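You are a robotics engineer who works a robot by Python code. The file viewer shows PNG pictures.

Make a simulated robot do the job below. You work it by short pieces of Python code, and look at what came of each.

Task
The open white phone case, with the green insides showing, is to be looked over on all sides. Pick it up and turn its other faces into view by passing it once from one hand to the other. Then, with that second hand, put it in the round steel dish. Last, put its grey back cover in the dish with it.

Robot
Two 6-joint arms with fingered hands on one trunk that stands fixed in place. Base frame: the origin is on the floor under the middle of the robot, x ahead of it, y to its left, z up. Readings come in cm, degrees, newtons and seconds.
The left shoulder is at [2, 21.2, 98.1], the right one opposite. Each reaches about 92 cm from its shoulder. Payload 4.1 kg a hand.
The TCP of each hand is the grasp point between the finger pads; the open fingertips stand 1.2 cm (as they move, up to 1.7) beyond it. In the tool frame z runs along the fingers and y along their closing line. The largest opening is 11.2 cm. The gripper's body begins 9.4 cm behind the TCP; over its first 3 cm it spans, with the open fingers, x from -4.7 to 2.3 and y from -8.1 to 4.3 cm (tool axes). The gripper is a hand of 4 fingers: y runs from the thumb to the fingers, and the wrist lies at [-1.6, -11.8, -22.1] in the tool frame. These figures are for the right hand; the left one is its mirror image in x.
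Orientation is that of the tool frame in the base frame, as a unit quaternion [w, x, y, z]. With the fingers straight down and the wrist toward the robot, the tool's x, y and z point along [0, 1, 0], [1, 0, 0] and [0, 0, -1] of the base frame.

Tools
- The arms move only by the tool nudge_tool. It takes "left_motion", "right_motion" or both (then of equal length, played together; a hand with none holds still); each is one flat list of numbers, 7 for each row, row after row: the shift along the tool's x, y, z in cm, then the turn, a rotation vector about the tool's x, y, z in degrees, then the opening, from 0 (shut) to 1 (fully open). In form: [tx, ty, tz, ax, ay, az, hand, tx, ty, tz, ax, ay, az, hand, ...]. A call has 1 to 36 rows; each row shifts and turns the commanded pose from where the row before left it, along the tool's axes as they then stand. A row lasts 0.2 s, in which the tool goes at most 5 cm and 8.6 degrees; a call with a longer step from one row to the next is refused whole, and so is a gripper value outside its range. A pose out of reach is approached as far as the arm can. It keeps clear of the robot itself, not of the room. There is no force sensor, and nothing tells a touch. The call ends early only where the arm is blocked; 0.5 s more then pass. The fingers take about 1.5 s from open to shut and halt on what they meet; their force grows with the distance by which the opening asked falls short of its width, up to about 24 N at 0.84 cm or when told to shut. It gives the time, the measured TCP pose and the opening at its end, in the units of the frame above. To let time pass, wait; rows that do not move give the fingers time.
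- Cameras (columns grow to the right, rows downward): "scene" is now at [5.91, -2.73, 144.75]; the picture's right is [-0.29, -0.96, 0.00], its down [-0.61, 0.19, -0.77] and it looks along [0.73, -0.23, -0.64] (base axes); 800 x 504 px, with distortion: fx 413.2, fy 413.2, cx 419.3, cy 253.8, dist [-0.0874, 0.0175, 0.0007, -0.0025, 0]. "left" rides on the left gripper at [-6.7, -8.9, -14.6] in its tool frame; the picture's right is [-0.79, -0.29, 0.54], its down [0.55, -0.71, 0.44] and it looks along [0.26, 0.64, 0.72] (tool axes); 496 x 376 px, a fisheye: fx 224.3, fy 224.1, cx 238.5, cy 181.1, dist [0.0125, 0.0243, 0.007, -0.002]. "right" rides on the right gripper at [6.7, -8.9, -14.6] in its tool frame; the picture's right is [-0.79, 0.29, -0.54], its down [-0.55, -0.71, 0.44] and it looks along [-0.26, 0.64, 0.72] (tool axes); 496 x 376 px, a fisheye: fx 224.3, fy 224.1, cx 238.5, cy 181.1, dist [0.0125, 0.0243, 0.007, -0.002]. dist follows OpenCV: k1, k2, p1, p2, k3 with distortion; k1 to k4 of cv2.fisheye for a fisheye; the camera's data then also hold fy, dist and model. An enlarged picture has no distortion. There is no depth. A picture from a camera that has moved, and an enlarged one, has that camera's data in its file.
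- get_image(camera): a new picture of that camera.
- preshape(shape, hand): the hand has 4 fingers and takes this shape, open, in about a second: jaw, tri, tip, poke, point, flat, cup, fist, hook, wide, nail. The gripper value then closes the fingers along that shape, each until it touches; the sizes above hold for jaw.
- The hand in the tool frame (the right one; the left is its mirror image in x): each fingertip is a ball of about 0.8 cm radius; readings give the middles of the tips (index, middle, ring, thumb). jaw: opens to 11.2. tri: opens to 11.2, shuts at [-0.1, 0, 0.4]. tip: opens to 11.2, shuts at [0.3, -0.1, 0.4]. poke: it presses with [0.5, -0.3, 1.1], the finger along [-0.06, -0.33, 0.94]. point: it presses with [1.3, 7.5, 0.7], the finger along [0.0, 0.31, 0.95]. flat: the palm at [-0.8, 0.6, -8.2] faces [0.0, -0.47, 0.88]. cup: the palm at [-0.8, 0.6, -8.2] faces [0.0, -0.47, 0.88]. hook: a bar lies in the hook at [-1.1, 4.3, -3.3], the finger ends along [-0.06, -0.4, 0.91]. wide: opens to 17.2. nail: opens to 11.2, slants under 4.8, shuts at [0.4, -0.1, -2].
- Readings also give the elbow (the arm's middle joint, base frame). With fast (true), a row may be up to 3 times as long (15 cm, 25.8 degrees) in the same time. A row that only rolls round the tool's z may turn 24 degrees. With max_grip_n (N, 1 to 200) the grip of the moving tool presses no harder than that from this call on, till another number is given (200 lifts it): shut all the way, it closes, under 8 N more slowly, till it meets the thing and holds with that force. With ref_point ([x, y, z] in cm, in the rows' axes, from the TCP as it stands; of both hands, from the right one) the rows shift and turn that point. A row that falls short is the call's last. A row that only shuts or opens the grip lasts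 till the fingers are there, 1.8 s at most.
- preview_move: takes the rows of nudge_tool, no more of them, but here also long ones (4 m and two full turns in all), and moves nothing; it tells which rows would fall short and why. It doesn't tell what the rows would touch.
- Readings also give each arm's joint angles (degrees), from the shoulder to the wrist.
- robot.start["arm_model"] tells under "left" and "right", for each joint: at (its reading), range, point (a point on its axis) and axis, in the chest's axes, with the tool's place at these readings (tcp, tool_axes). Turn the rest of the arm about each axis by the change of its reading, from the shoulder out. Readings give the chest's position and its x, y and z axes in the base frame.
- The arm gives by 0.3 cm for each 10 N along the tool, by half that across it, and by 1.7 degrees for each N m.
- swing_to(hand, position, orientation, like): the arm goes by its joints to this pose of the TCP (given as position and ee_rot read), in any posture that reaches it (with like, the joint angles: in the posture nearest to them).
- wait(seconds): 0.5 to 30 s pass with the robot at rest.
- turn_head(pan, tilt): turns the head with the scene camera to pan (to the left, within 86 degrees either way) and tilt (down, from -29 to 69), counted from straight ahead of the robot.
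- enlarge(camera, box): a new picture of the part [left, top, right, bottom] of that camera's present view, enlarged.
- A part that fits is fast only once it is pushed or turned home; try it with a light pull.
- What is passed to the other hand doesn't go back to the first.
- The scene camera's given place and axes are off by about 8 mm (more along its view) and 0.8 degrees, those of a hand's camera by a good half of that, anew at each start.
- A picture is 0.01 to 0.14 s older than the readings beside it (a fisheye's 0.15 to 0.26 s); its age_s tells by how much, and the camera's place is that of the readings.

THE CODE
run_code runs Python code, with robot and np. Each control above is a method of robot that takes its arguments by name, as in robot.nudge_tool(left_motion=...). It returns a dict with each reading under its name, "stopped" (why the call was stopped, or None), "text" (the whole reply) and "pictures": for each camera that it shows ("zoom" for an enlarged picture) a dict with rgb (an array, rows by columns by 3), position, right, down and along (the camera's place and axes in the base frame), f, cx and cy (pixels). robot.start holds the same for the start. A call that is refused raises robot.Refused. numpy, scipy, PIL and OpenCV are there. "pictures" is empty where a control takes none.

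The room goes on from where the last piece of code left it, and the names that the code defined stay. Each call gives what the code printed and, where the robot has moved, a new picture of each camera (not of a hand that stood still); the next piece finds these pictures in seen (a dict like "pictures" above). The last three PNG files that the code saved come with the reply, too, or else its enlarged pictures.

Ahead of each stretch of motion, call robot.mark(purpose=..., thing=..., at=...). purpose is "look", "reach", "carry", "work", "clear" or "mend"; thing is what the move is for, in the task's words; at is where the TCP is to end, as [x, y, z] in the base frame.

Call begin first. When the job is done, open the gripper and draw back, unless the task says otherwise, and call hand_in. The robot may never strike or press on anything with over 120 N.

Request:
begin()

```text
The code runs in /workdir/runs/start0.
time_s: 0.0
left_position: [37.53, 11.68, 122.21]
left_ee_rot: [0.0, 0.707, 0.707, -0.001]
left_width: 11.17
left_shape: jaw
left_fingertips: [[-1.25, 6.33, 0.31], [1.06, 6.44, 0.45], [3.36, 6.4, 0.02], [0.02, -6.4, 0.14]]
left_joint angles: [-52.5, 0.5, 0.0, 98.0, -41.7, 75.2, 54.6]
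left_elbow: [4.17, 30.77, 133.83]
right_position: [51.08, -25.94, 114.22]
right_ee_rot: [-0.001, 0.706, 0.708, 0.001]
right_width: 11.15
right_shape: jaw
right_fingertips: [[1.22, 6.37, 0.46], [-1.17, 6.41, 0.41], [-3.4, 6.33, -0.06], [-0.03, -6.4, 0.19]]
right_joint angles: [-18.6, 7.7, 0.0, 93.4, -35.0, 51.7, 27.2]
right_elbow: [10.1, -31.08, 133.22]
chest position: [-0.02, -0.0, 98.11]
chest axes: [[1.0, 0.0, 0.0], [0.0, 1.0, 0.0], [0.0, 0.0, 1.0]]
head pan, tilt: [-17.0, 39.9]
at 0 s; pictures: scene, right, left
```

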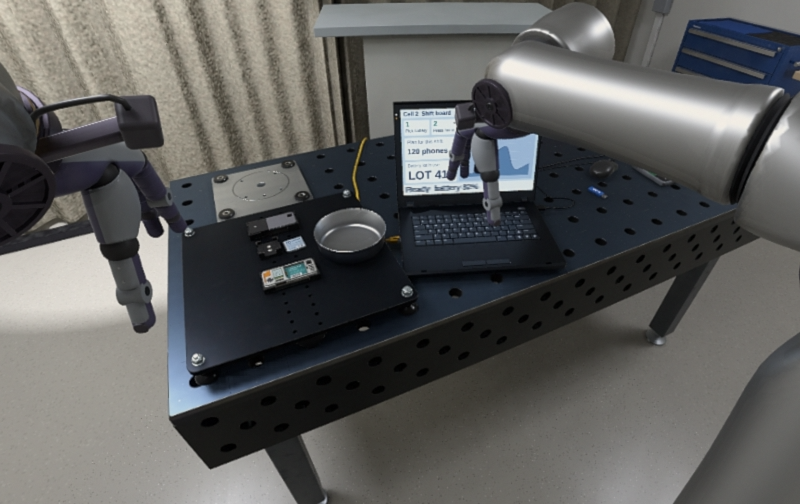

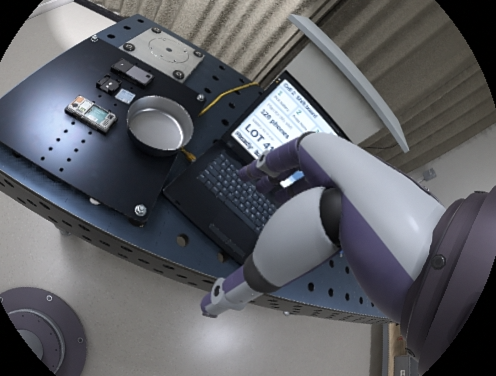

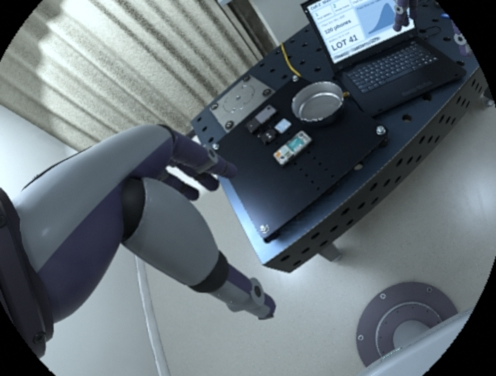

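```python
import json
print(robot.start.keys())
for k,v in robot.start.items():
    if k not in ('pictures','text'): print(k, v)
for k,v in robot.start['pictures'].items():
    print(k, {a:b for a,b in v.items() if a!='rgb'})
Z={}
Z['s1']=robot.enlarge(camera='scene', box=[230,195,400,302])
Z['r1']=robot.enlarge(camera='right', box=[50,45,200,160])
Z['l1']=robot.enlarge(camera='left', box=[230,70,360,175])
for k,v in Z.items():
    print(v['text'])
    print({a:(b if a!='rgb' else b.shape) for a,b in v['pictures']['zoom'].items()})
```

```text
dict_keys(['stopped', 'text', 'time_s', 'left_position', 'left_ee_rot', 'left_width', 'left_shape', 'left_fingertips', 'left_joint angles', 'left_elbow', 'right_position', 'right_ee_rot', 'right_width', 'right_shape', 'right_fingertips', 'right_joint angles', 'right_elbow', 'chest position', 'chest axes', 'head pan, tilt', 'pictures', 'arm_model'])
stopped None
time_s 0.0
left_position [37.53, 11.68, 122.21]
left_ee_rot [0.0, 0.707, 0.707, -0.001]
left_width 11.17
left_shape jaw
left_fingertips [[-1.25, 6.33, 0.31], [1.06, 6.44, 0.45], [3.36, 6.4, 0.02], [0.02, -6.4, 0.14]]
left_joint angles [-52.5, 0.5, 0.0, 98.0, -41.7, 75.2, 54.6]
left_elbow [4.17, 30.77, 133.83]
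right_position [51.08, -25.94, 114.22]
right_ee_rot [-0.001, 0.706, 0.708, 0.001]
right_width 11.15
right_shape jaw
right_fingertips [[1.22, 6.37, 0.46], [-1.17, 6.41, 0.41], [-3.4, 6.33, -0.06], [-0.03, -6.4, 0.19]]
right_joint angles [-18.6, 7.7, 0.0, 93.4, -35.0, 51.7, 27.2]
right_elbow [10.1, -31.08, 133.22]
chest position [-0.02, -0.0, 98.11]
chest axes [[1.0, 0.0, 0.0], [0.0, 1.0, 0.0], [0.0, 0.0, 1.0]]
head pan, tilt [-17.0, 39.9]
arm_model {'left': {'at': [-52.52, 0.46, 0.0, 97.99, -41.73, 75.16, 54.63], 'range': [[-129.0, 129.0], [-84.0, 118.0], [0.0, 0.0], [2.0, 147.0], [-164.0, 164.0], [-115.0, 115.0], [-172.0, 172.0]], 'point': [[2.0, 15.66, -15.14], [2.0, 21.19, 0.0], [2.05, 24.95, 10.51], [4.39, 31.02, 36.01], [10.12, 24.77, 40.71], [25.69, 13.36, 46.27], [29.9, 13.36, 40.68]], 'axis': [[0.0, 0.3429, 0.9394], [0.7936, 0.5716, -0.2087], [0.0, 0.0, 0.0], [0.7936, 0.5716, -0.2087], [-0.6019, 0.7877, -0.1312], [0.6517, 0.5795, 0.4894], [-0.6003, -0.0004, 0.7998]], 'slides': [False, False, False, False, False, False, False], 'tcp': [37.47, 11.72, 24.12], 'tool_axes': [[-0.0008, 1.0, -0.0001], [1.0, 0.0008, -0.0019], [-0.0019, -0.0001, -1.0]]}, 'right': {'at': [-18.6, 7.69, 0.0, 93.42, -34.97, 51.7, 27.18], 'range': [[-129.0, 129.0], [-84.0, 118.0], [0.0, 0.0], [2.0, 147.0], [-164.0, 164.0], [-115.0, 115.0], [-172.0, 172.0]], 'point': [[2.0, -15.66, -15.14], [2.0, -21.19, 0.0], [3.42, -24.54, 10.56], [10.13, -31.1, 35.13], [19.15, -28.88, 37.89], [39.2, -27.57, 38.2], [43.42, -27.56, 32.61]], 'axis': [[0.0, 0.3429, -0.9394], [-0.3189, 0.8903, 0.325], [0.0, 0.0, 0.0], [-0.3189, 0.8903, 0.325], [0.93, 0.36, -0.0738], [-0.366, 0.8893, -0.2741], [0.6024, 0.0019, -0.7982]], 'slides': [False, False, False, False, False, False, False], 'tcp': [51.04, -25.88, 16.07], 'tool_axes':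 [[-0.0016, 1.0, 0.0011], [1.0, 0.0016, 0.0007], [0.0007, 0.0011, -1.0]]}}
scene {'position': array([  5.91,  -2.73, 144.75]), 'right': array([-0.2932, -0.9561,  0.    ]), 'down': array([-0.6128,  0.1879, -0.7675]), 'along': array([ 0.7338, -0.225 , -0.641 ]), 'f': 413.2, 'cx': 419.3, 'cy': 253.8, 'fy': 413.2, 'dist': array([-0.0874,  0.0175,  0.0007, -0.0025,  0.    ]), 'model': 'radial', 'age_s': 0.105}
right {'position': array([ 42.08, -19.34, 128.8 ]), 'right': array([ 0.2887, -0.7919,  0.538 ]), 'down': array([-0.7095, -0.5543, -0.4351]), 'along': array([ 0.6429, -0.2561, -0.7219]), 'f': 224.3, 'cx': 238.5, 'cy': 181.1, 'fy': 224.1, 'dist': array([ 0.0125,  0.0243,  0.007 , -0.002 ]), 'model': 'fisheye', 'age_s': 0.246}
left {'position': array([ 28.55,   5.  , 136.8 ]), 'right': array([-0.2871, -0.7925, -0.5382]), 'down': array([-0.7113,  0.5526, -0.4343]), 'along': array([ 0.6415,  0.2582, -0.7223]), 'f': 224.3, 'cx': 238.5, 'cy': 181.1, 'fy': 224.1, 'dist': array([ 0.0125,  0.0243,  0.007 , -0.002 ]), 'model': 'fisheye', 'age_s': 0.236}
4.62 times; it has an f, cx and cy of its own
{'position': array([  5.91,  -2.73, 144.75]), 'right': array([-0.2932, -0.9561,  0.    ]), 'down': array([-0.6128,  0.1879, -0.7675]), 'along': array([ 0.7338, -0.225 , -0.641 ]), 'f': 1908.6, 'cx': 888.9, 'cy': 278.1, 'age_s': 0.105, 'rgb': (506, 800, 3)}
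2.05 times; it has an f, cx and cy of its own
{'position': array([ 42.08, -19.34, 128.8 ]), 'right': array([ 0.2887, -0.7919,  0.538 ]), 'down': array([-0.7095, -0.5543, -0.4351]), 'along': array([ 0.6429, -0.2561, -0.7219]), 'f': 460.5, 'cx': 575.7, 'cy': 477.7, 'age_s': 0.246, 'rgb': (496, 496, 3)}
3.19 times; it has an f, cx and cy of its own
{'position': array([ 28.55,   5.  , 136.8 ]), 'right': array([-0.2871, -0.7925, -0.5382]), 'down': array([-0.7113,  0.5526, -0.4343]), 'along': array([ 0.6415,  0.2582, -0.7223]), 'f': 715.6, 'cx': 29.1, 'cy': 471.1, 'age_s': 0.236, 'rgb': (496, 496, 3)}
at 0 s; pictures: 002_zoom.png, 003_zoom.png, 004_zoom.png
```

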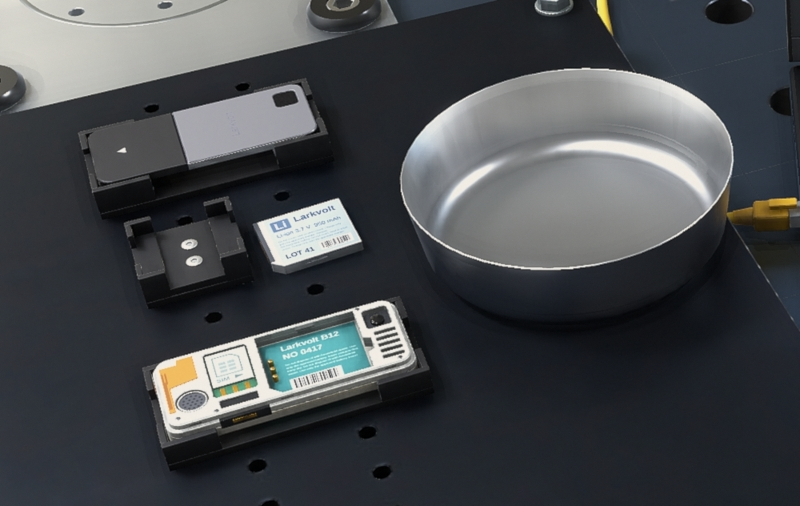

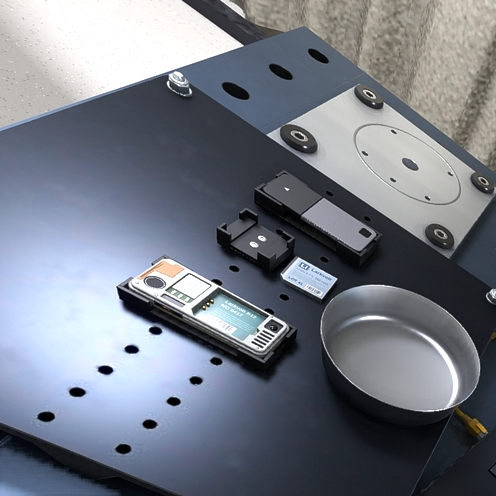

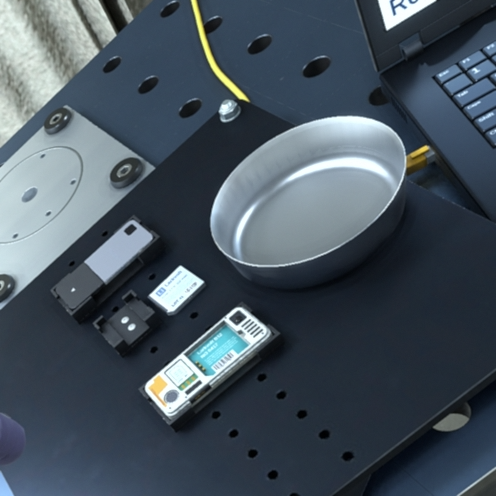

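```python
Z['s2']=robot.enlarge(camera='scene', box=[250,250,330,300])
Z['s3']=robot.enlarge(camera='scene', box=[235,203,315,253])
Z['r2']=robot.enlarge(camera='right', box=[58,88,122,140])
for k in ['s2','s3','r2']:
    v=Z[k]
    print(v['text'])
    print({a:(b if a!='rgb' else b.shape) for a,b in v['pictures']['zoom'].items()})
```

```text
9.76 times; it has an f, cx and cy of its own
{'position': array([  5.91,  -2.73, 144.75]), 'right': array([-0.2932, -0.9561,  0.    ]), 'down': array([-0.6128,  0.1879, -0.7675]), 'along': array([ 0.7338, -0.225 , -0.641 ]), 'f': 4034.0, 'cx': 1673.4, 'cy': 43.4, 'age_s': 0.105, 'rgb': (506, 800, 3)}
9.70 times; it has an f, cx and cy of its own
{'position': array([  5.91,  -2.73, 144.75]), 'right': array([-0.2932, -0.9561,  0.    ]), 'down': array([-0.6128,  0.1879, -0.7675]), 'along': array([ 0.7338, -0.225 , -0.641 ]), 'f': 4006.7, 'cx': 1814.5, 'cy': 507.5, 'age_s': 0.105, 'rgb': (506, 800, 3)}
4.39 times; it has an f, cx and cy of its own
{'position': array([ 42.08, -19.34, 128.8 ]), 'right': array([ 0.2887, -0.7919,  0.538 ]), 'down': array([-0.7095, -0.5543, -0.4351]), 'along': array([ 0.6429, -0.2561, -0.7219]), 'f': 984.0, 'cx': 1061.4, 'cy': 621.7, 'age_s': 0.246, 'rgb': (496, 496, 3)}
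at 0 s; pictures: 005_zoom.png, 006_zoom.png, 007_zoom.png
```

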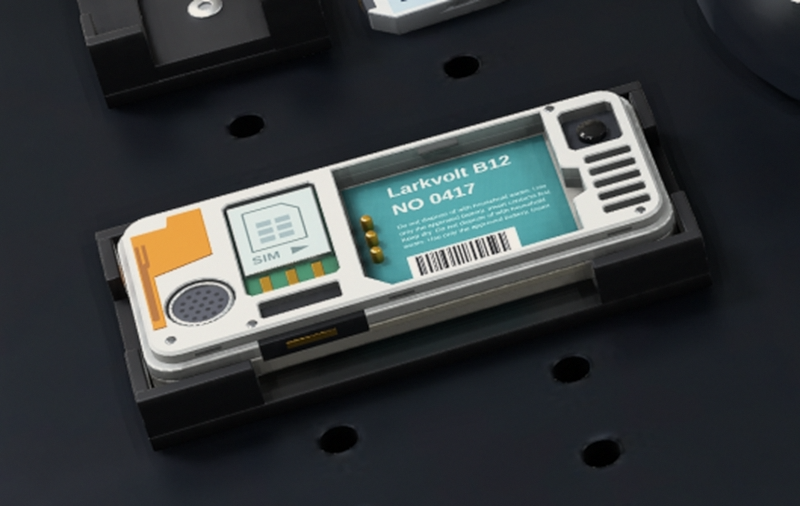

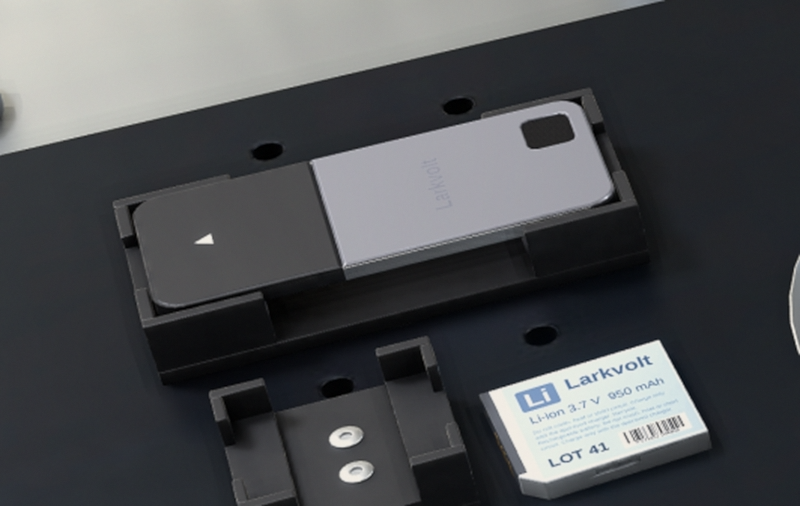

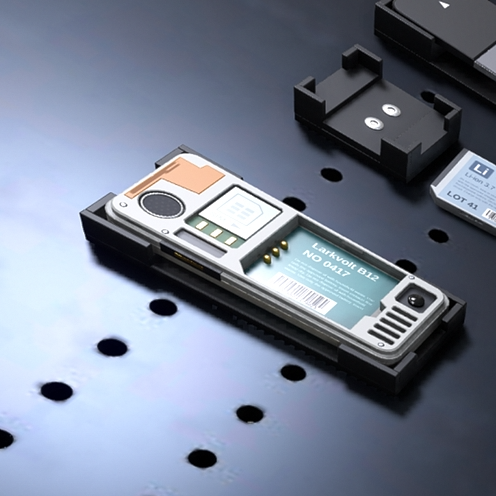

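```python
Z['r3']=robot.enlarge(camera='right', box=[105,50,160,95])
Z['l2']=robot.enlarge(camera='left', box=[265,122,320,175])
Z['l3']=robot.enlarge(camera='left', box=[238,95,293,148])
for k in ['r3','l2','l3']:
    v=Z[k]
    print(v['text'])
    print({a:(b if a!='rgb' else b.shape) for a,b in v['pictures']['zoom'].items()})
```

```text
5.86 times; it has an f, cx and cy of its own
{'position': array([ 42.08, -19.34, 128.8 ]), 'right': array([ 0.2887, -0.7919,  0.538 ]), 'down': array([-0.7095, -0.5543, -0.4351]), 'along': array([ 0.6429, -0.2561, -0.7219]), 'f': 1313.9, 'cx': 999.1, 'cy': 1014.7, 'age_s': 0.246, 'rgb': (496, 496, 3)}
8.20 times; it has an f, cx and cy of its own
{'position': array([ 28.55,   5.  , 136.8 ]), 'right': array([-0.2871, -0.7925, -0.5382]), 'down': array([-0.7113,  0.5526, -0.4343]), 'along': array([ 0.6415,  0.2582, -0.7223]), 'f': 1838.9, 'cx': -218.7, 'cy': 531.9, 'age_s': 0.236, 'rgb': (496, 496, 3)}
8.25 times; it has an f, cx and cy of its own
{'position': array([ 28.55,   5.  , 136.8 ]), 'right': array([-0.2871, -0.7925, -0.5382]), 'down': array([-0.7113,  0.5526, -0.4343]), 'along': array([ 0.6415,  0.2582, -0.7223]), 'f': 1850.3, 'cx': 9.0, 'cy': 765.8, 'age_s': 0.236, 'rgb': (496, 496, 3)}
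at 0 s; pictures: 008_zoom.png, 009_zoom.png, 010_zoom.png
```

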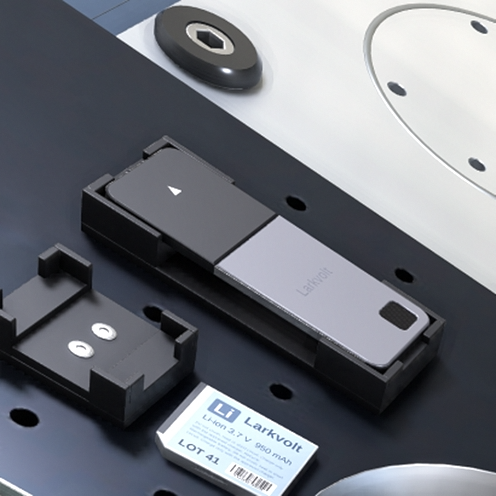

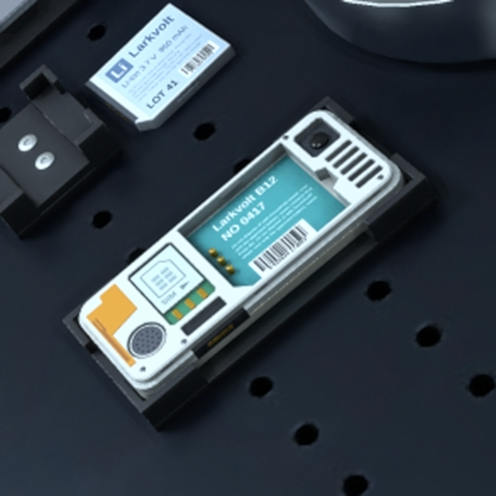

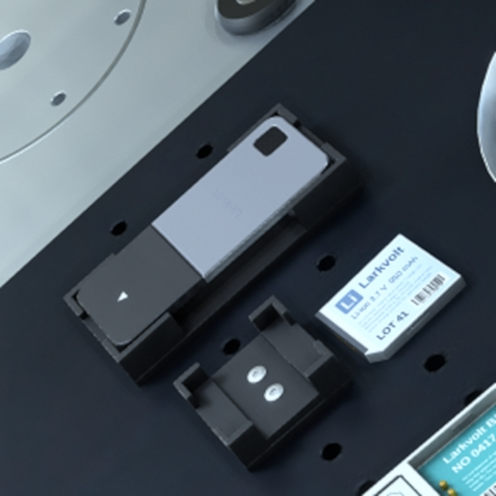

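```python
from scipy.optimize import least_squares
from scipy.spatial.transform import Rotation as Rot
import cv2
from PIL import Image, ImageDraw
np.set_printoptions(precision=2, suppress=True, linewidth=150)
P={k:v['pictures']['zoom'] for k,v in Z.items()}
def ray(p,uv):
    u,v=uv
    if p.get('model')=='fisheye':
        K=np.array([[p['f'],0,p['cx']],[0,p['fy'],p['cy']],[0,0,1]])
        x,y=cv2.fisheye.undistortPoints(np.array([[[u,v]]],float),K,np.array(p['dist']))[0,0]
    elif p.get('model')=='radial':
        K=np.array([[p['f'],0,p['cx']],[0,p['fy'],p['cy']],[0,0,1]])
        x,y=cv2.undistortPoints(np.array([[[u,v]]],float),K,np.array(p['dist']))[0,0]
    else:
        x=(u-p['cx'])/p['f']; y=(v-p['cy'])/p['f']
    d=x*np.array(p['right'])+y*np.array(p['down'])+np.array(p['along'])
    return np.array(p['position'],float), d/np.linalg.norm(d)
def tri(rays):
    A=np.zeros((3,3)); b=np.zeros(3)
    for o,d in rays:
        M=np.eye(3)-np.outer(d,d); A+=M; b+=M@o
    x=np.linalg.solve(A,b)
    return x,[round(float(np.linalg.norm(np.cross(x-o,d))),2) for o,d in rays]
obs={
'speaker':dict(s2=(200,303),r2=(161,204),l2=(147,340)),
'lens':dict(s2=(592,130),r2=(415,299),l2=(318,139)),
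'scr_br':dict(s2=(640,210),r2=(381,344),l2=(380,177)),
'scr_tr':dict(s2=(550,108),r2=(412,278),l2=(286,139)),
'scr_bl':dict(s2=(170,340),r2=(122,205),l2=(143,372)),
'c_tri':dict(s3=(205,240),r3=(175,190),l3=(122,297)),
'c_cam':dict(s3=(547,131),r3=(397,315),l3=(270,141)),
'c_near':dict(s3=(343,266),r3=(216,265),l3=(203,276)),
'c_far':dict(s3=(310,160),r3=(277,214),l3=(152,224)),
'bn1':dict(s3=(346,437),r3=(103,331),l3=(257,374)),
'bn2':dict(s3=(356,472),r3=(80,348),l3=(273,392)),
'h1':dict(s3=(266,151),r3=(296,203),l3=(118,228)),
'h2':dict(s3=(457,105),r3=(404,275),l3=(204,151)),
'h3':dict(s3=(540,335),r3=(281,391),l3=(326,263)),
'h4':dict(s2=(246,126),r2=(331,174),l2=(102,218)),
'h5':dict(s2=(461,66),r2=(438,236),l2=(204,131)),
'h6':dict(s2=(338,439),r2=(163,307),l2=(260,386)),
'h7':dict(s2=(571,369),r2=(292,372),l2=(378,291)),
'h8':dict(s2=(601,452),r2=(249,413),l2=(428,336)),
'bolt':dict(s1=(553,-3),r1=(492,293),l1=(228,107)),
}
del obs['bolt']
for n,o in obs.items():
    print(n,*tri([ray(P[k],uv) for k,uv in o.items()]))
```

```text
speaker [67.91  7.54 90.4 ] [0.8, 0.57, 0.29]
lens [70.84 -0.34 90.38] [0.89, 0.63, 0.31]
scr_br [67.92 -1.04 90.54] [0.91, 0.65, 0.31]
scr_tr [71.66  0.41 90.42] [0.93, 0.65, 0.34]
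scr_bl [66.93  8.14 90.41] [0.82, 0.59, 0.33]
c_tri [87.47 10.27 89.97] [0.86, 0.49, 0.38]
c_cam [89.39  2.34 90.12] [0.98, 0.57, 0.42]
c_near [85.46  7.23 89.99] [0.89, 0.52, 0.38]
c_far [89.87  7.82 90.08] [0.92, 0.51, 0.42]
bn1 [80.02  7.5  89.25] [0.87, 0.55, 0.34]
bn2 [78.73  7.35 89.25] [0.84, 0.55, 0.32]
h1 [93.57  9.21 88.15] [0.95, 0.52, 0.43]
h2 [94.05  4.58 88.24] [1.02, 0.55, 0.47]
h3 [83.72  3.23 88.36] [0.96, 0.58, 0.4]
h4 [75.39  6.76 88.5 ] [0.86, 0.57, 0.33]
h5 [75.98  2.21 88.5 ] [0.95, 0.64, 0.34]
h6 [65.21  5.42 88.62] [0.84, 0.62, 0.32]
h7 [65.7   0.87 88.74] [0.89, 0.64, 0.35]
h8 [63.17  0.53 88.79] [0.89, 0.66, 0.35]
at 0 s; pictures: none, as the robot has not moved
```

```python
AM=robot.start['arm_model']; CH=np.array(robot.start['chest position'])
def fk(side,q,allpts=False):
    m=AM[side]; R=np.eye(3); t=np.zeros(3); pts=[]
    for i in range(7):
        a=np.array(m['axis'][i]); p=np.array(m['point'][i])
        pts.append(R@p+t+CH)
        if np.linalg.norm(a)<.5: continue
        a=a/np.linalg.norm(a)
        Ri=Rot.from_rotvec(a*np.radians(q[i]-m['at'][i])).as_matrix()
        t=t+R@(p-Ri@p); R=R@Ri
    T=R@np.array(m['tcp'])+t+CH; A=R@np.array(m['tool_axes']).T
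    return (T,A,np.array(pts)) if allpts else (T,A)
def ik(side,p,R,q0=None):
    m=AM[side]; idx=[0,1,3,4,5,6]
    q0=np.array(m['at'] if q0 is None else q0,float)
    lo=np.array([m['range'][i][0] for i in idx]); hi=np.array([m['range'][i][1] for i in idx])
    def f(x):
        q=np.zeros(7); q[idx]=x; T,A=fk(side,q)
        return np.r_[T-p, 20*Rot.from_matrix(A@R.T).as_rotvec()]
    s=least_squares(f,np.clip(q0[idx],lo+.01,hi-.01),bounds=(lo,hi))
    q=np.zeros(7); q[idx]=s.x
    return q,np.linalg.norm(s.fun)
R0=np.array([[0,1,0],[1,0,0],[0,0,-1]],float).T
def RZ(a): return Rot.from_euler('z',a,degrees=True).as_matrix()
def RY(a): return Rot.from_euler('y',a,degrees=True).as_matrix()
def RX(a): return Rot.from_euler('x',a,degrees=True).as_matrix()
for side in ['left','right']:
  for nm,p in [('phone',[69.4,3.7,90]),('cover',[88,6.2,90]),('dish',[77,-11,91])]:
    for th in [0,10,20,25,30,35,40]:
        q,e=ik(side,np.array(p),RZ(6)@R0@RX(th))
        print(side,nm,th,q.round(0),round(e,2))
print(RZ(6)@R0@RX(20))
```

```text
left phone 0 [-23.  54.   0.  78. -64.  37.  72.] 0.0
left phone 10 [-24.  61.   0.  55. -39.  53.  46.] 0.0
left phone 20 [-23.  76.   0.  19. -27.  77.  30.] 0.87
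left phone 25 [-23.  76.   0.  18. -25.  79.  30.] 2.18
left phone 30 [-22.  75.   0.  18. -23.  80.  29.] 3.47
left phone 35 [-22.  75.   0.  18. -22.  82.  29.] 4.77
left phone 40 [-21.  75.   0.  17. -20.  84.  28.] 6.06
left cover 0 [-17.  80.   0.  24. -48.  38.  43.] 6.63
left cover 10 [-17.  79.   0.  23. -42.  43.  38.] 9.16
left cover 20 [-17.  78.   0.  21. -36.  47.  34.] 11.73
left cover 25 [-17.  78.   0.  21. -34.  50.  33.] 13.03
left cover 30 [-17.  78.   0.  20. -31.  52.  32.] 14.33
left cover 35 [-17.  77.   0.  20. -29.  54.  31.] 15.64
left cover 40 [-17.  77.   0.  19. -27.  56.  30.] 16.95
left dish 0 [-32.  82.   0.  23. -48.  52.  53.] 3.49
left dish 10 [-32.  81.   0.  22. -40.  56.  48.] 5.85
left dish 20 [-31.  80.   0.  20. -33.  59.  44.] 8.25
left dish 25 [-30.  80.   0.  20. -30.  61.  43.] 9.47
left dish 30 [-30.  80.   0.  19. -27.  63.  42.] 10.68
left dish 35 [-29.  80.   0.  18. -24.  65.  41.] 11.9
left dish 40 [-29.  79.   0.  18. -22.  66.  41.] 13.11
right phone 0 [-28.  59.   0.  69. -54.  36.  56.] 0.0
right phone 10 [-29.  71.   0.  36. -31.  59.  31.] 0.0
right phone 20 [-28.  78.   0.  19. -25.  73.  24.] 2.27
right phone 25 [-28.  78.   0.  18. -24.  75.  23.] 3.61
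right phone 30 [-27.  78.   0.  18. -23.  76.  23.] 4.95
right phone 35 [-27.  78.   0.  18. -21.  78.  23.] 6.29
right phone 40 [-27.  78.   0.  17. -20.  80.  23.] 7.62
right cover 0 [-23.  83.   0.  25. -49.  32.  41.] 8.62
right cover 10 [-24.  82.   0.  23. -42.  37.  36.] 11.14
right cover 20 [-24.  81.   0.  22. -37.  42.  32.] 13.7
right cover 25 [-24.  81.   0.  21. -34.  44.  30.] 15.0
right cover 30 [-24.  81.   0.  21. -32.  47.  29.] 16.3
right cover 35 [-24.  81.   0.  20. -30.  49.  28.] 17.62
right cover 40 [-24.  80.   0.  20. -28.  51.  28.] 18.93
right dish 0 [-16.  66.   0.  38. -31.  46.  19.] 0.0
right dish 10 [-16.  74.   0.  19. -25.  62.  12.] 2.18
right dish 20 [-16.  74.   0.  19. -25.  66.  12.] 4.91
right dish 25 [-16.  73.   0.  18. -25.  68.  12.] 6.28
right dish 30 [-16.  73.   0.  18. -24.  70.  12.] 7.64
right dish 35 [-16.  73.   0.  18. -24.  72.  12.] 9.01
right dish 40 [-16.  74.   0.  18. -23.  74.  12.] 10.38
[[-0.1   0.93 -0.34]
 [ 0.99  0.1  -0.04]
 [ 0.   -0.34 -0.94]]
at 0 s; pictures: none, as the robot has not moved
```

```python
for side in ['left','right']:
  for nm,p in [('cover',[88,6.2,90]),('dish',[77,-11,91])]:
    for th in [10,15,20,25,30,35,40,50]:
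        q,e=ik(side,np.array(p),RZ(6)@R0@RX(-th))
        print(side,nm,th,q.round(0),round(e,2))

def camname(k): return {'s':'s','r':'r','l':'l'}[k[0]]
def corr(p,c):
    q=dict(p); B=np.array([p['right'],p['down'],p['along']]).T
    q['position']=np.array(p['position'])+B@c[:3]
    B2=B@Rot.from_rotvec(np.radians(c[3:6])).as_matrix()
    q['right'],q['down'],q['along']=B2.T
    return q
def proj(p,X):
    X=np.atleast_2d(np.array(X,float)); B=np.array([p['right'],p['down'],p['along']])
    c=(X-p['position'])@B.T
    x=c[:,0]/c[:,2]; y=c[:,1]/c[:,2]
    if p.get('model')=='fisheye':
        r=np.hypot(c[:,0],c[:,1]); th=np.arctan2(r,c[:,2]); k=p['dist']
        td=th*(1+k[0]*th**2+k[1]*th**4+k[2]*th**6+k[3]*th**8)
        return np.c_[p['f']*td*c[:,0]/r+p['cx'],p['fy']*td*c[:,1]/r+p['cy']]
    if p.get('model')=='radial':
        k1,k2,p1,p2,k3=p['dist']; r2=x*x+y*y; s=1+k1*r2+k2*r2**2+k3*r2**3
        return np.c_[p['f']*(x*s+2*p1*x*y+p2*(r2+2*x*x))+p['cx'],p['fy']*(y*s+p1*(r2+2*y*y)+2*p2*x*y)+p['cy']]
    return np.c_[p['f']*x+p['cx'],p['f']*y+p['cy']]
def bundle(obs,planes=(),known={},verbose=True):
    names=list(obs); X0=np.array([known[n] if n in known else tri([ray(P[k],uv) for k,uv in obs[n].items()])[0] for n in names])
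    sig={'s':np.array([.5,.5,.8,.5,.5,.5]),'r':np.array([.3,.3,.45,.3,.3,.3]),'l':np.array([.3,.3,.45,.3,.3,.3])}
    def un(x): return {'s':x[:6],'r':x[6:12],'l':x[12:18]},x[18:].reshape(-1,3)
    def f(x):
        C,X=un(x); r=[C[c]/sig[c] for c in 'srl']
        PC={k:corr(P[k],C[k[0]]) for k in P}
        for i,n in enumerate(names):
            for k,uv in obs[n].items():
                s=max(1.0,P[k]['f']/1500)
                r.append((proj(PC[k],X[i])[0]-uv)/s)
            if n in known: r.append((X[i]-known[n])/0.12)
        for pl in planes:
            z=np.array([X[names.index(n),2] for n in pl]); r.append((z-z.mean())/0.03)
        return np.concatenate(r)
    s=least_squares(f,np.r_[np.zeros(18),X0.ravel()],loss='soft_l1')
    C,X=un(s.x)
    cov=np.linalg.inv(s.jac.T@s.jac); sd=np.sqrt(np.diag(cov))[18:].reshape(-1,3)
    if verbose:
        print('cost',s.cost,C)
        for i,n in enumerate(names):
            print(n,X[i],'sd',sd[i],{k:np.round(proj(corr(P[k],C[k[0]]),X[i])[0]-uv,1).tolist() for k,uv in obs[n].items()})
    return C,dict(zip(names,X))
C,X=bundle(obs,planes=[['h%d'%i for i in range(1,9)]])
```

```text
left cover 10 [-17.  81.   0.  25. -57.  34.  50.] 4.16
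left cover 15 [-16.  81.   0.  26. -63.  32.  54.] 2.97
left cover 20 [-16.  82.   0.  26. -69.  30.  60.] 1.8
left cover 25 [-15.  83.   0.  26. -76.  28.  66.] 0.69
left cover 30 [ -13.   79.    0.   38. -101.   26.   91.] 0.0
left cover 35 [ -11.   76.    0.   46. -125.   27.  113.] 0.0
left cover 40 [  -9.   76.    0.   49. -140.   31.  127.] 0.0
left cover 50 [  -8.   77.    0.   52. -158.   40.  143.] 0.0
left dish 10 [-33.  84.   0.  24. -57.  50.  59.] 1.21
left dish 15 [-33.  84.   0.  25. -62.  49.  63.] 0.12
left dish 20 [-32.  76.   0.  49. -84.  42.  88.] 0.0
left dish 25 [-30.  73.   0.  58. -99.  42. 104.] 0.0
left dish 30 [ -29.   72.    0.   64. -112.   44.  115.] 0.0
left dish 35 [ -29.   72.    0.   67. -122.   48.  124.] 0.0
left dish 40 [ -28.   73.    0.   69. -130.   52.  131.] 0.0
left dish 50 [ -26.   75.    0.   71. -142.   62.  140.] 0.0
right cover 10 [-23.  84.   0.  26. -59.  27.  50.] 6.17
right cover 15 [-22.  84.   0.  27. -65.  25.  55.] 4.98
right cover 20 [-21.  85.   0.  27. -73.  22.  62.] 3.83
right cover 25 [-21.  86.   0.  26. -81.  21.  69.] 2.74
right cover 30 [-20.  88.   0.  25. -90.  19.  77.] 1.74
right cover 35 [ -19.   90.    0.   23. -102.   18.   87.] 0.87
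right cover 40 [ -17.   92.    0.   21. -116.   17.  100.] 0.2
right cover 50 [ -19.   93.    0.    2.   89.  -14. -108.] 0.43
right dish 10 [-13.  55.   0.  71. -66.  20.  55.] 0.0
right dish 15 [  -9.   52.    0.   80. -103.   15.   90.] 0.0
right dish 20 [  -5.   51.    0.   82. -135.   15.  118.] 0.0
right dish 25 [  -3.   51.    0.   83. -156.   17.  138.] 0.0
right dish 30 [-12.  52.   0.  70.  61. -15. -76.] 0.0
right dish 35 [-13.  52.   0.  78.  34. -25. -48.] 0.0
right dish 40 [-14.  53.   0.  84.  22. -34. -36.] 0.0
right dish 50 [-13.  56.   0.  90.  10. -51. -26.] 0.0
cost 8.23430224444996 {'s': array([ 0.25, -0.01, -1.83, -0.7 ,  0.74,  0.25]), 'r': array([-0.1 , -0.36, -0.01, -0.14, -0.06, -0.02]), 'l': array([ 0.25, -0.  ,  0.06,  0.05, -0.13, -0.09])}
speaker [67.84  7.44 90.03] sd [0.79 0.47 0.86] {'s2': [-0.5, -0.7], 'r2': [0.0, 0.1], 'l2': [0.2, 0.2]}
lens [70.78 -0.52 89.99] sd [0.84 0.39 0.85] {'s2': [-0.1, -1.2], 'r2': [0.1, -0.1], 'l2': [0.2, 0.5]}
scr_br [67.9  -1.2  90.07] sd [0.79 0.38 0.85] {'s2': [1.3, -0.9], 'r2': [0.0, -0.2], 'l2': [-0.0, 0.6]}
scr_tr [71.62  0.24 90.  ] sd [0.86 0.4  0.86] {'s2': [0.6, 2.2], 'r2': [0.0, -0.4], 'l2': [-0.0, -0.3]}
scr_bl [66.9   8.07 89.98] sd [0.78 0.48 0.86] {'s2': [-1.3, 2.8], 'r2': [-0.0, -0.1], 'l2': [0.3, -0.9]}
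c_tri [87.02  9.97 89.93] sd [1.17 0.54 0.87] {'s3': [-0.9, -0.1], 'r3': [-0.1, 0.3], 'l3': [-0.1, -0.5]}
c_cam [88.94  2.04 90.05] sd [1.21 0.45 0.86] {'s3': [0.4, 0.4], 'r3': [0.1, -0.2], 'l3': [0.1, 0.2]}
c_near [85.07  6.95 89.91] sd [1.13 0.5  0.87] {'s3': [-0.0, -0.3], 'r3': [-0.0, 0.1], 'l3': [-0.1, -0.0]}
c_far [89.37  7.5  90.06] sd [1.22 0.51 0.87] {'s3': [0.2, 0.6], 'r3': [-0.1, 0.2], 'l3': [-0.4, -0.4]}
bn1 [79.77  7.28 89.07] sd [1.03 0.49 0.88] {'s3': [-0.1, -0.7], 'r3': [0.0, 0.0], 'l3': [0.0, 0.2]}
bn2 [78.5   7.14 89.05] sd [1.   0.49 0.88] {'s3': [-1.1, -1.3], 'r3': [0.1, 0.1], 'l3': [0.4, 0.3]}
h1 [93.01  8.86 88.16] sd [1.3  0.54 0.89] {'s3': [0.2, -0.1], 'r3': [-0.0, -0.1], 'l3': [0.1, -0.0]}
h2 [93.58  4.26 88.16] sd [1.31 0.48 0.89] {'s3': [0.4, 1.2], 'r3': [0.1, 0.1], 'l3': [-0.5, -0.0]}
h3 [83.46  2.98 88.16] sd [1.1  0.45 0.89] {'s3': [0.2, -0.1], 'r3': [-0.1, 0.2], 'l3': [-0.3, -0.1]}
h4 [75.28  6.6  88.16] sd [0.94 0.48 0.89] {'s2': [0.0, -0.8], 'r2': [0.2, 0.4], 'l2': [-0.4, 0.6]}
h5 [75.87  2.02 88.16] sd [0.95 0.42 0.89] {'s2': [0.9, 0.5], 'r2': [-0.0, -0.6], 'l2': [0.2, 0.1]}
h6 [65.18  5.34 88.15] sd [0.75 0.45 0.89] {'s2': [-0.1, -0.8], 'r2': [-0.3, -0.3], 'l2': [0.6, -0.2]}
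h7 [65.73  0.76 88.16] sd [0.76 0.4  0.89] {'s2': [-0.3, 0.3], 'r2': [-0.0, 0.3], 'l2': [-0.2, -0.2]}
h8 [63.23  0.43 88.16] sd [0.71 0.39 0.89] {'s2': [0.4, 0.2], 'r2': [-0.0, 0.2], 'l2': [-0.3, -0.0]}
at 0 s; pictures: none, as the robot has not moved
```

```python
def Rq(q): return Rot.from_quat([q[1],q[2],q[3],q[0]]).as_matrix()
def pose(r,side): return np.array(r[side+'_position'],float),Rq(r[side+'_ee_rot'])
def tips(r,side):
    p,R=pose(r,side); return p+np.array(r[side+'_fingertips'])@R.T
st=robot.start
def draw(p,pts,fn,rad=None,scale=1,lines=(),c=None):
    if c is not None: p=corr(p,c)
    im=Image.fromarray(np.asarray(p['rgb']).astype(np.uint8)); im=im.resize((im.width*scale,im.height*scale),Image.LANCZOS); d=ImageDraw.Draw(im)
    for X_ in pts:
        u,v=(proj(p,X_)[0]+.5)*scale
        r=3 if rad is None else rad*p['f']/np.dot(X_-p['position'],p['along'])*scale
        d.ellipse([u-r,v-r,u+r,v+r],outline=(255,0,0)); d.point([u,v],fill=(255,255,0))
    for L in lines:
        uv=(proj(p,np.array(L))+.5)*scale
        d.line([tuple(a) for a in uv],fill=(255,0,0))
    im.save(fn); return im
P['s4']=robot.enlarge(camera='scene', box=[430,140,560,230])['pictures']['zoom']
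P['s5']=robot.enlarge(camera='scene', box=[60,190,260,345])['pictures']['zoom']
P['l4']=robot.enlarge(camera='left', box=[385,0,485,70])['pictures']['zoom']
draw(P['s4'],tips(st,'right'),'a.png',0.8,c=C['s']); draw(P['s5'],tips(st,'left'),'b.png',0.8,c=C['s']); draw(P['l4'],tips(st,'right'),'c.png',0.8,c=C['l'],scale=2)
```

```text
at 0 s; pictures: a.png, b.png, c.png
```

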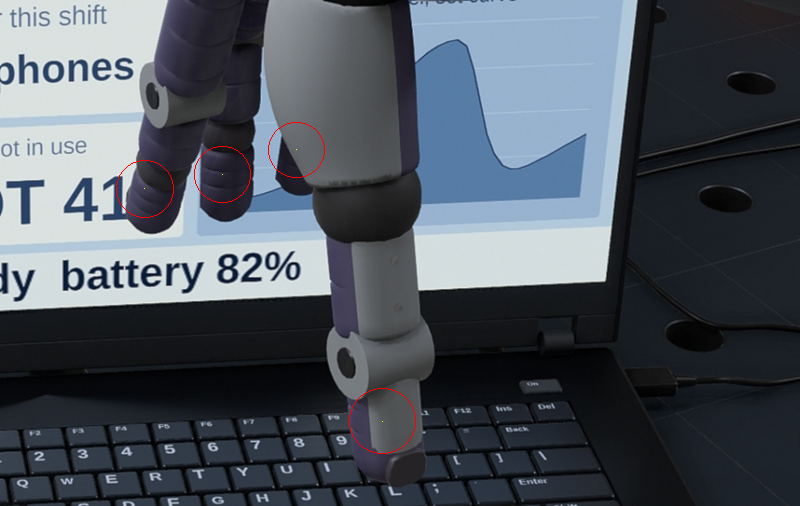

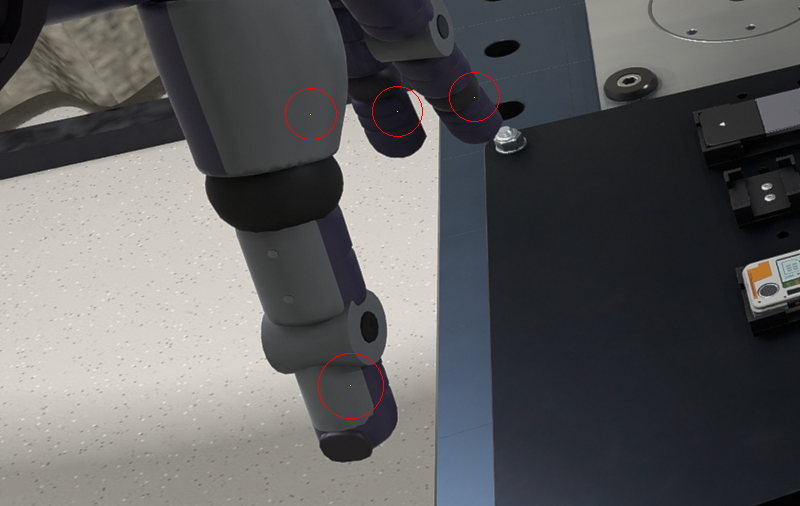

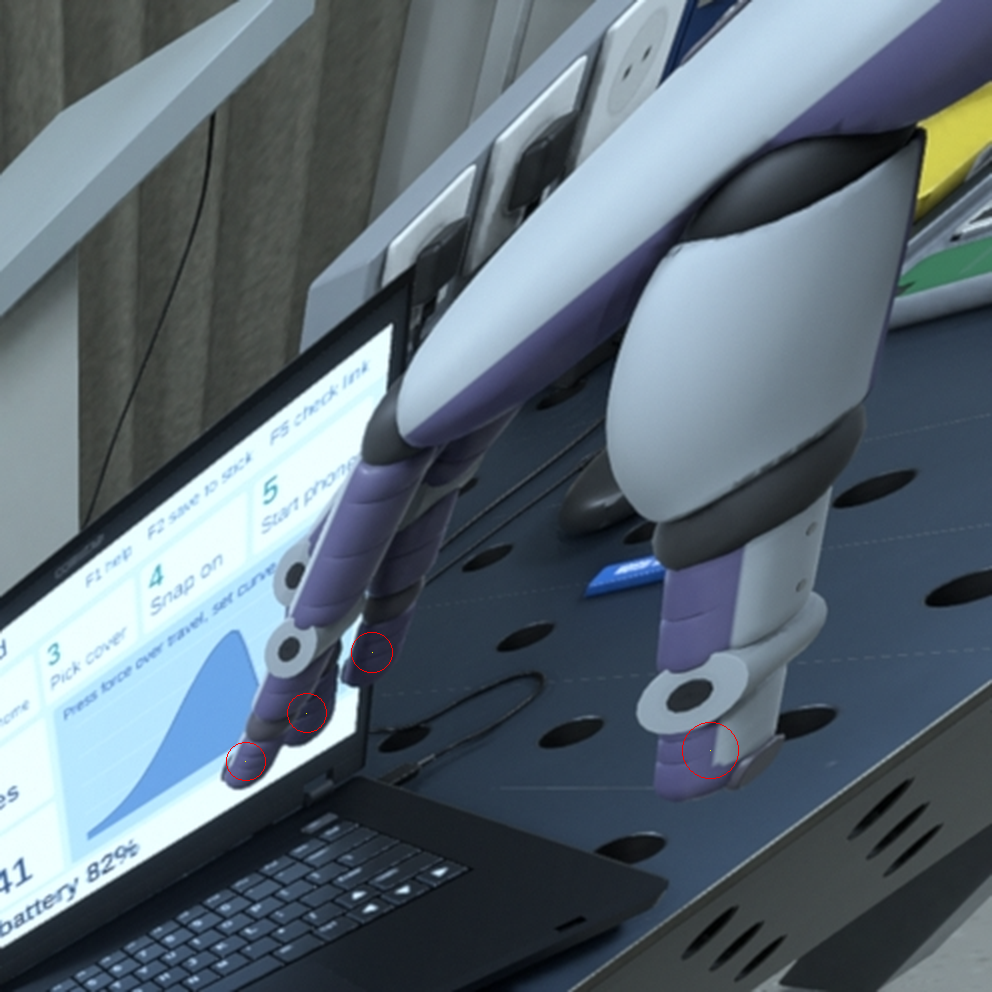

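```python
def onz(p,uv,z):
    o,d=ray(p,uv); return o+d*(z-o[2])/d[2]
def PC(k): return corr(P[k],C[k[0]])
def ortho(p,cen,yaw,z,hw,hh,s=60,grid=True):
    # image right = -Y(local), up = +X(local)
    u=(np.arange(int(2*hw*s))+.5)/s-hw; v=(np.arange(int(2*hh*s))+.5)/s-hh
    U,V=np.meshgrid(u,v); R=RZ(yaw)
    W=np.array([cen[0],cen[1],z])+(-V.ravel())[:,None]*R[:,0]+(-U.ravel())[:,None]*R[:,1]
    uv=proj(p,W).reshape(U.shape+(2,)).astype(np.float32)
    im=cv2.remap(np.asarray(p['rgb']).astype(np.uint8),uv[...,0],uv[...,1],cv2.INTER_CUBIC)
    im=(255*(im/255.)**0.65).astype(np.uint8)
    im=Image.fromarray(im); d=ImageDraw.Draw(im)
    if grid:
        for a in range(-int(hw),int(hw)+1):
            for b in range(-int(hh),int(hh)+1):
                x,y=(a+hw)*s,(b+hh)*s; c=(255,0,0) if a and b else (255,255,0)
                d.line([x-2,y,x+2,y],fill=c); d.line([x,y-2,x,y+2],fill=c)
    return im
def vstack(ims):
    W=max(i.width for i in ims); o=Image.new('RGB',(W,sum(i.height for i in ims))); y=0
    for i in ims: o.paste(i,(0,y)); y+=i.height
    return o
def hstack(ims):
    H=max(i.height for i in ims); o=Image.new('RGB',(sum(i.width for i in ims),H)); x=0
    for i in ims: o.paste(i,(x,0)); x+=i.width
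    return o
vstack([ortho(PC(k),[69.2,3.6],6.8,90.0,7,3.5,s=60) for k in ['s2','r2','l2']]).save('a.png')
vstack([ortho(PC(k),[87.4,6.0],6.8,90.0,7,3.5,s=60) for k in ['s3','r3','l3']]).save('b.png')
P['s6']=robot.enlarge(camera='scene', box=[300,200,400,268])['pictures']['zoom']
Image.fromarray(P['s6']['rgb']).save('c.png')
```

```text
at 0 s; pictures: a.png, b.png, c.png
```

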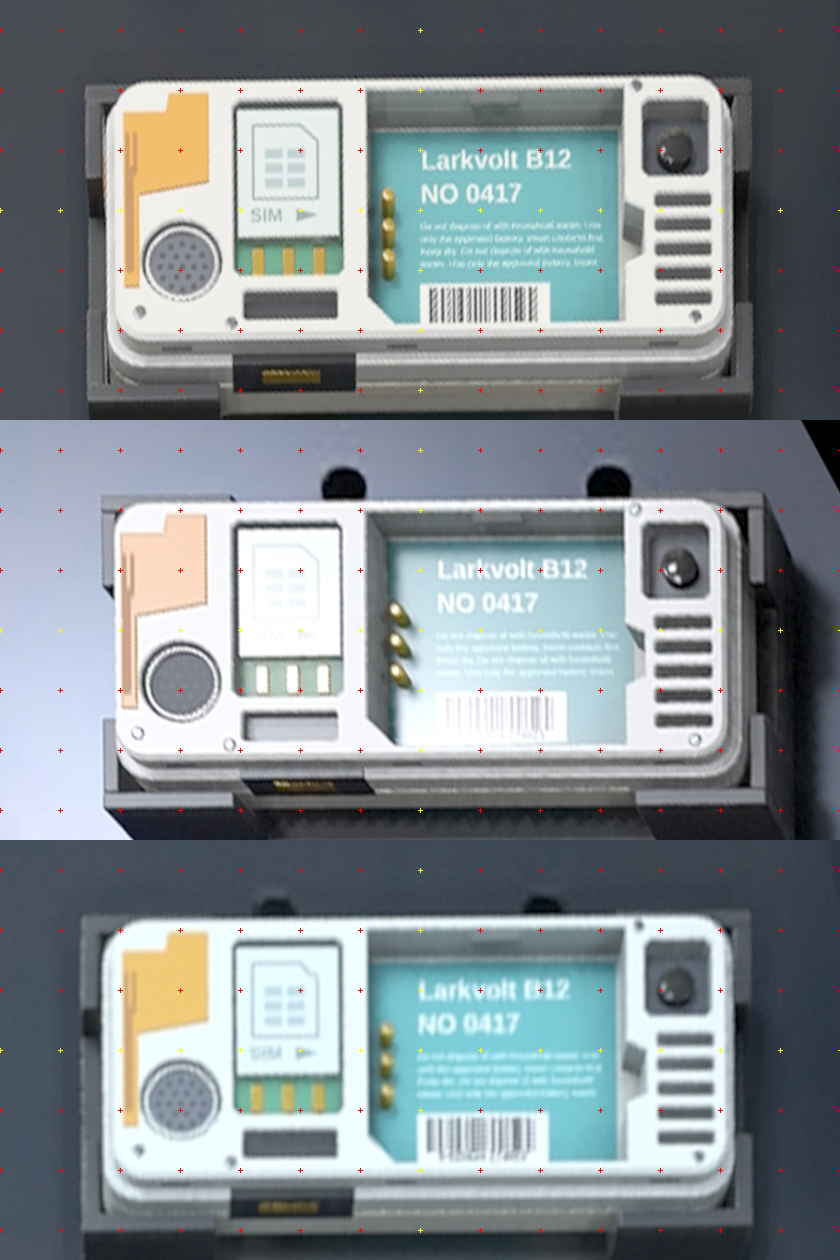

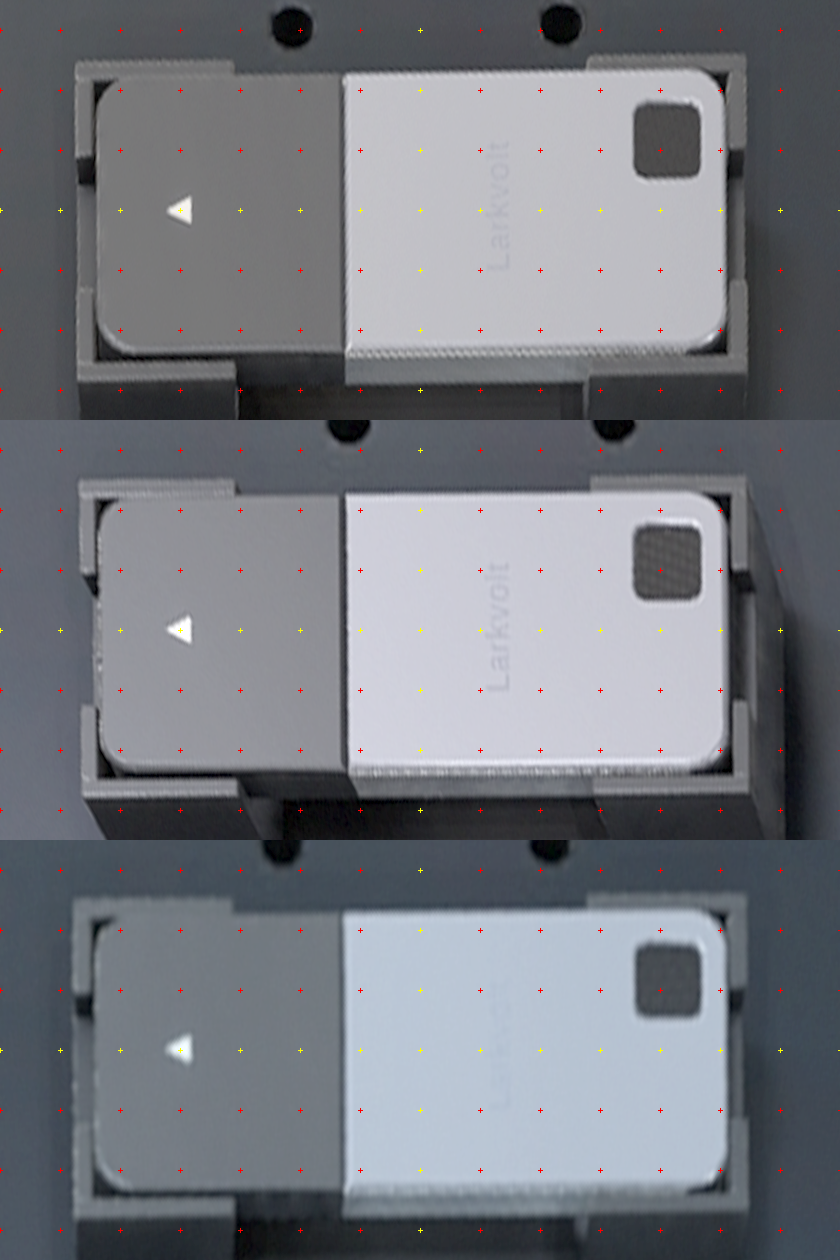

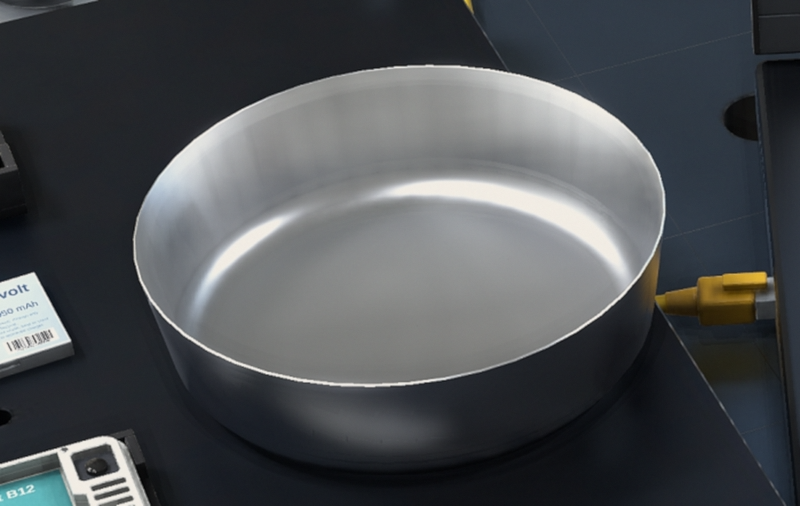

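```python
rim={'s6':[(134,245),(160,177),(250,105),(430,65),(560,91),(640,149),(665,210),(630,290),(540,350),(370,386),(250,368),(160,310)],
     'l1':[(211,220),(230,175),(290,130),(350,117),(395,132),(407,160),(390,205),(340,247),(270,266),(228,255)],
     'r1':[(321,322),(340,294),(375,285),(430,299),(470,335),(480,370),(460,405),(420,412),(365,396),(330,360)]}
def fitdish():
    def f(x):
        return np.array([np.linalg.norm(onz(PC(k),uv,x[2])[:2]-x[:2])-x[3] for k in rim for uv in rim[k]])
    s=least_squares(f,[77,-11,92,7]); print(s.x,np.abs(s.fun).max()); return s.x
D=fitdish()
def loc(X_,cen,yaw=6.8): return RZ(yaw).T@(X_-np.array([cen[0],cen[1],0]))
def T(**o): return tri([ray(PC(k),uv) for k,uv in o.items()])
pc=[69.2,3.6]; cc=[87.4,6.0]
for n,o in {'nest corner top NL':dict(s2=(137,403),r2=(80,213),l2=(139,407)),'nest corner top NR':dict(s2=(703,241),r2=(396,372),l2=(426,179)),
            'nest bottom NL':dict(s2=(153,449),r2=(87,240),l2=(158,431)),'gap top L':dict(s2=(252,371),r2=(152,245)),'gap top R':dict(s2=(594,268),r2=(338,345))}.items():
    x,e=T(**o); print(n,loc(x,pc),e)
for n,o in {'cnest top NL':dict(s3=(144,327),r3=(81,190),l3=(119,359)),'cnest top NR':dict(s3=(637,205),r3=(385,382),l3=(347,158)),
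            'cnest bottom NL':dict(s3=(163,383),r3=(82,230),l3=(140,385)),'cover lower edge':dict(s3=(346,280),r3=(216,275),l3=(208,283))}.items():
    x,e=T(**o); print(n,loc(x,cc),e)
# side views on the near face planes
def side(p,cen,yaw,xoff,z0,z1,hw,s=70):
    u=(np.arange(int(2*hw*s))+.5)/s-hw; v=z1-(np.arange(int((z1-z0)*s))+.5)/s
    U,V=np.meshgrid(u,v); R=RZ(yaw)
    W=np.array([cen[0],cen[1],0])+xoff*R[:,0]+(-U.ravel())[:,None]*R[:,1]+V.ravel()[:,None]*np.array([0,0,1.])
    uv=proj(p,W).reshape(U.shape+(2,)).astype(np.float32)
    im=cv2.remap(np.asarray(p['rgb']).astype(np.uint8),uv[...,0],uv[...,1],cv2.INTER_CUBIC)
    im=Image.fromarray((255*(im/255.)**0.5).astype(np.uint8)); d=ImageDraw.Draw(im)
    for z in np.arange(np.ceil(z0),z1,.5):
        for a in range(-int(hw),int(hw)+1):
            x,y=(a+hw)*s,(z1-z)*s; d.line([x-3,y,x+3,y],fill=(255,0,0))
        d.text((2,y-5),str(z),fill=(255,255,0))
    return im
vstack([side(PC('s2'),pc,6.8,-2.6,87.6,90.8,6.5),side(PC('s2'),pc,6.8,-2.25,87.6,90.8,6.5),side(PC('s3'),cc,6.8,-2.65,87.6,90.8,6.5),side(PC('r3'),cc,6.8,-2.65,87.6,90.8,6.5)]).save('a.png')
```

```text
[ 76.08 -10.3   92.52   7.64] 0.27248863146834434
nest corner top NL [-2.55  5.56 89.49] [0.06, 0.06, 0.12]
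nest corner top NR [-2.5  -5.59 89.47] [0.09, 0.16, 0.08]
nest bottom NL [-2.6   5.56 88.12] [0.03, 0.04, 0.02]
gap top L [-2.29  3.42 89.23] [0.07, 0.07]
gap top R [-2.51 -3.38 89.5 ] [0.02, 0.02]
cnest top NL [-2.75  5.66 89.96] [0.03, 0.03, 0.05]
cnest top NR [-2.71 -5.47 90.  ] [0.03, 0.01, 0.03]
cnest bottom NL [-2.6   5.67 88.2 ] [0.02, 0.01, 0.02]
cover lower edge [-2.08  1.23 89.41] [0.02, 0.01, 0.02]
at 0 s; pictures: a.png
```

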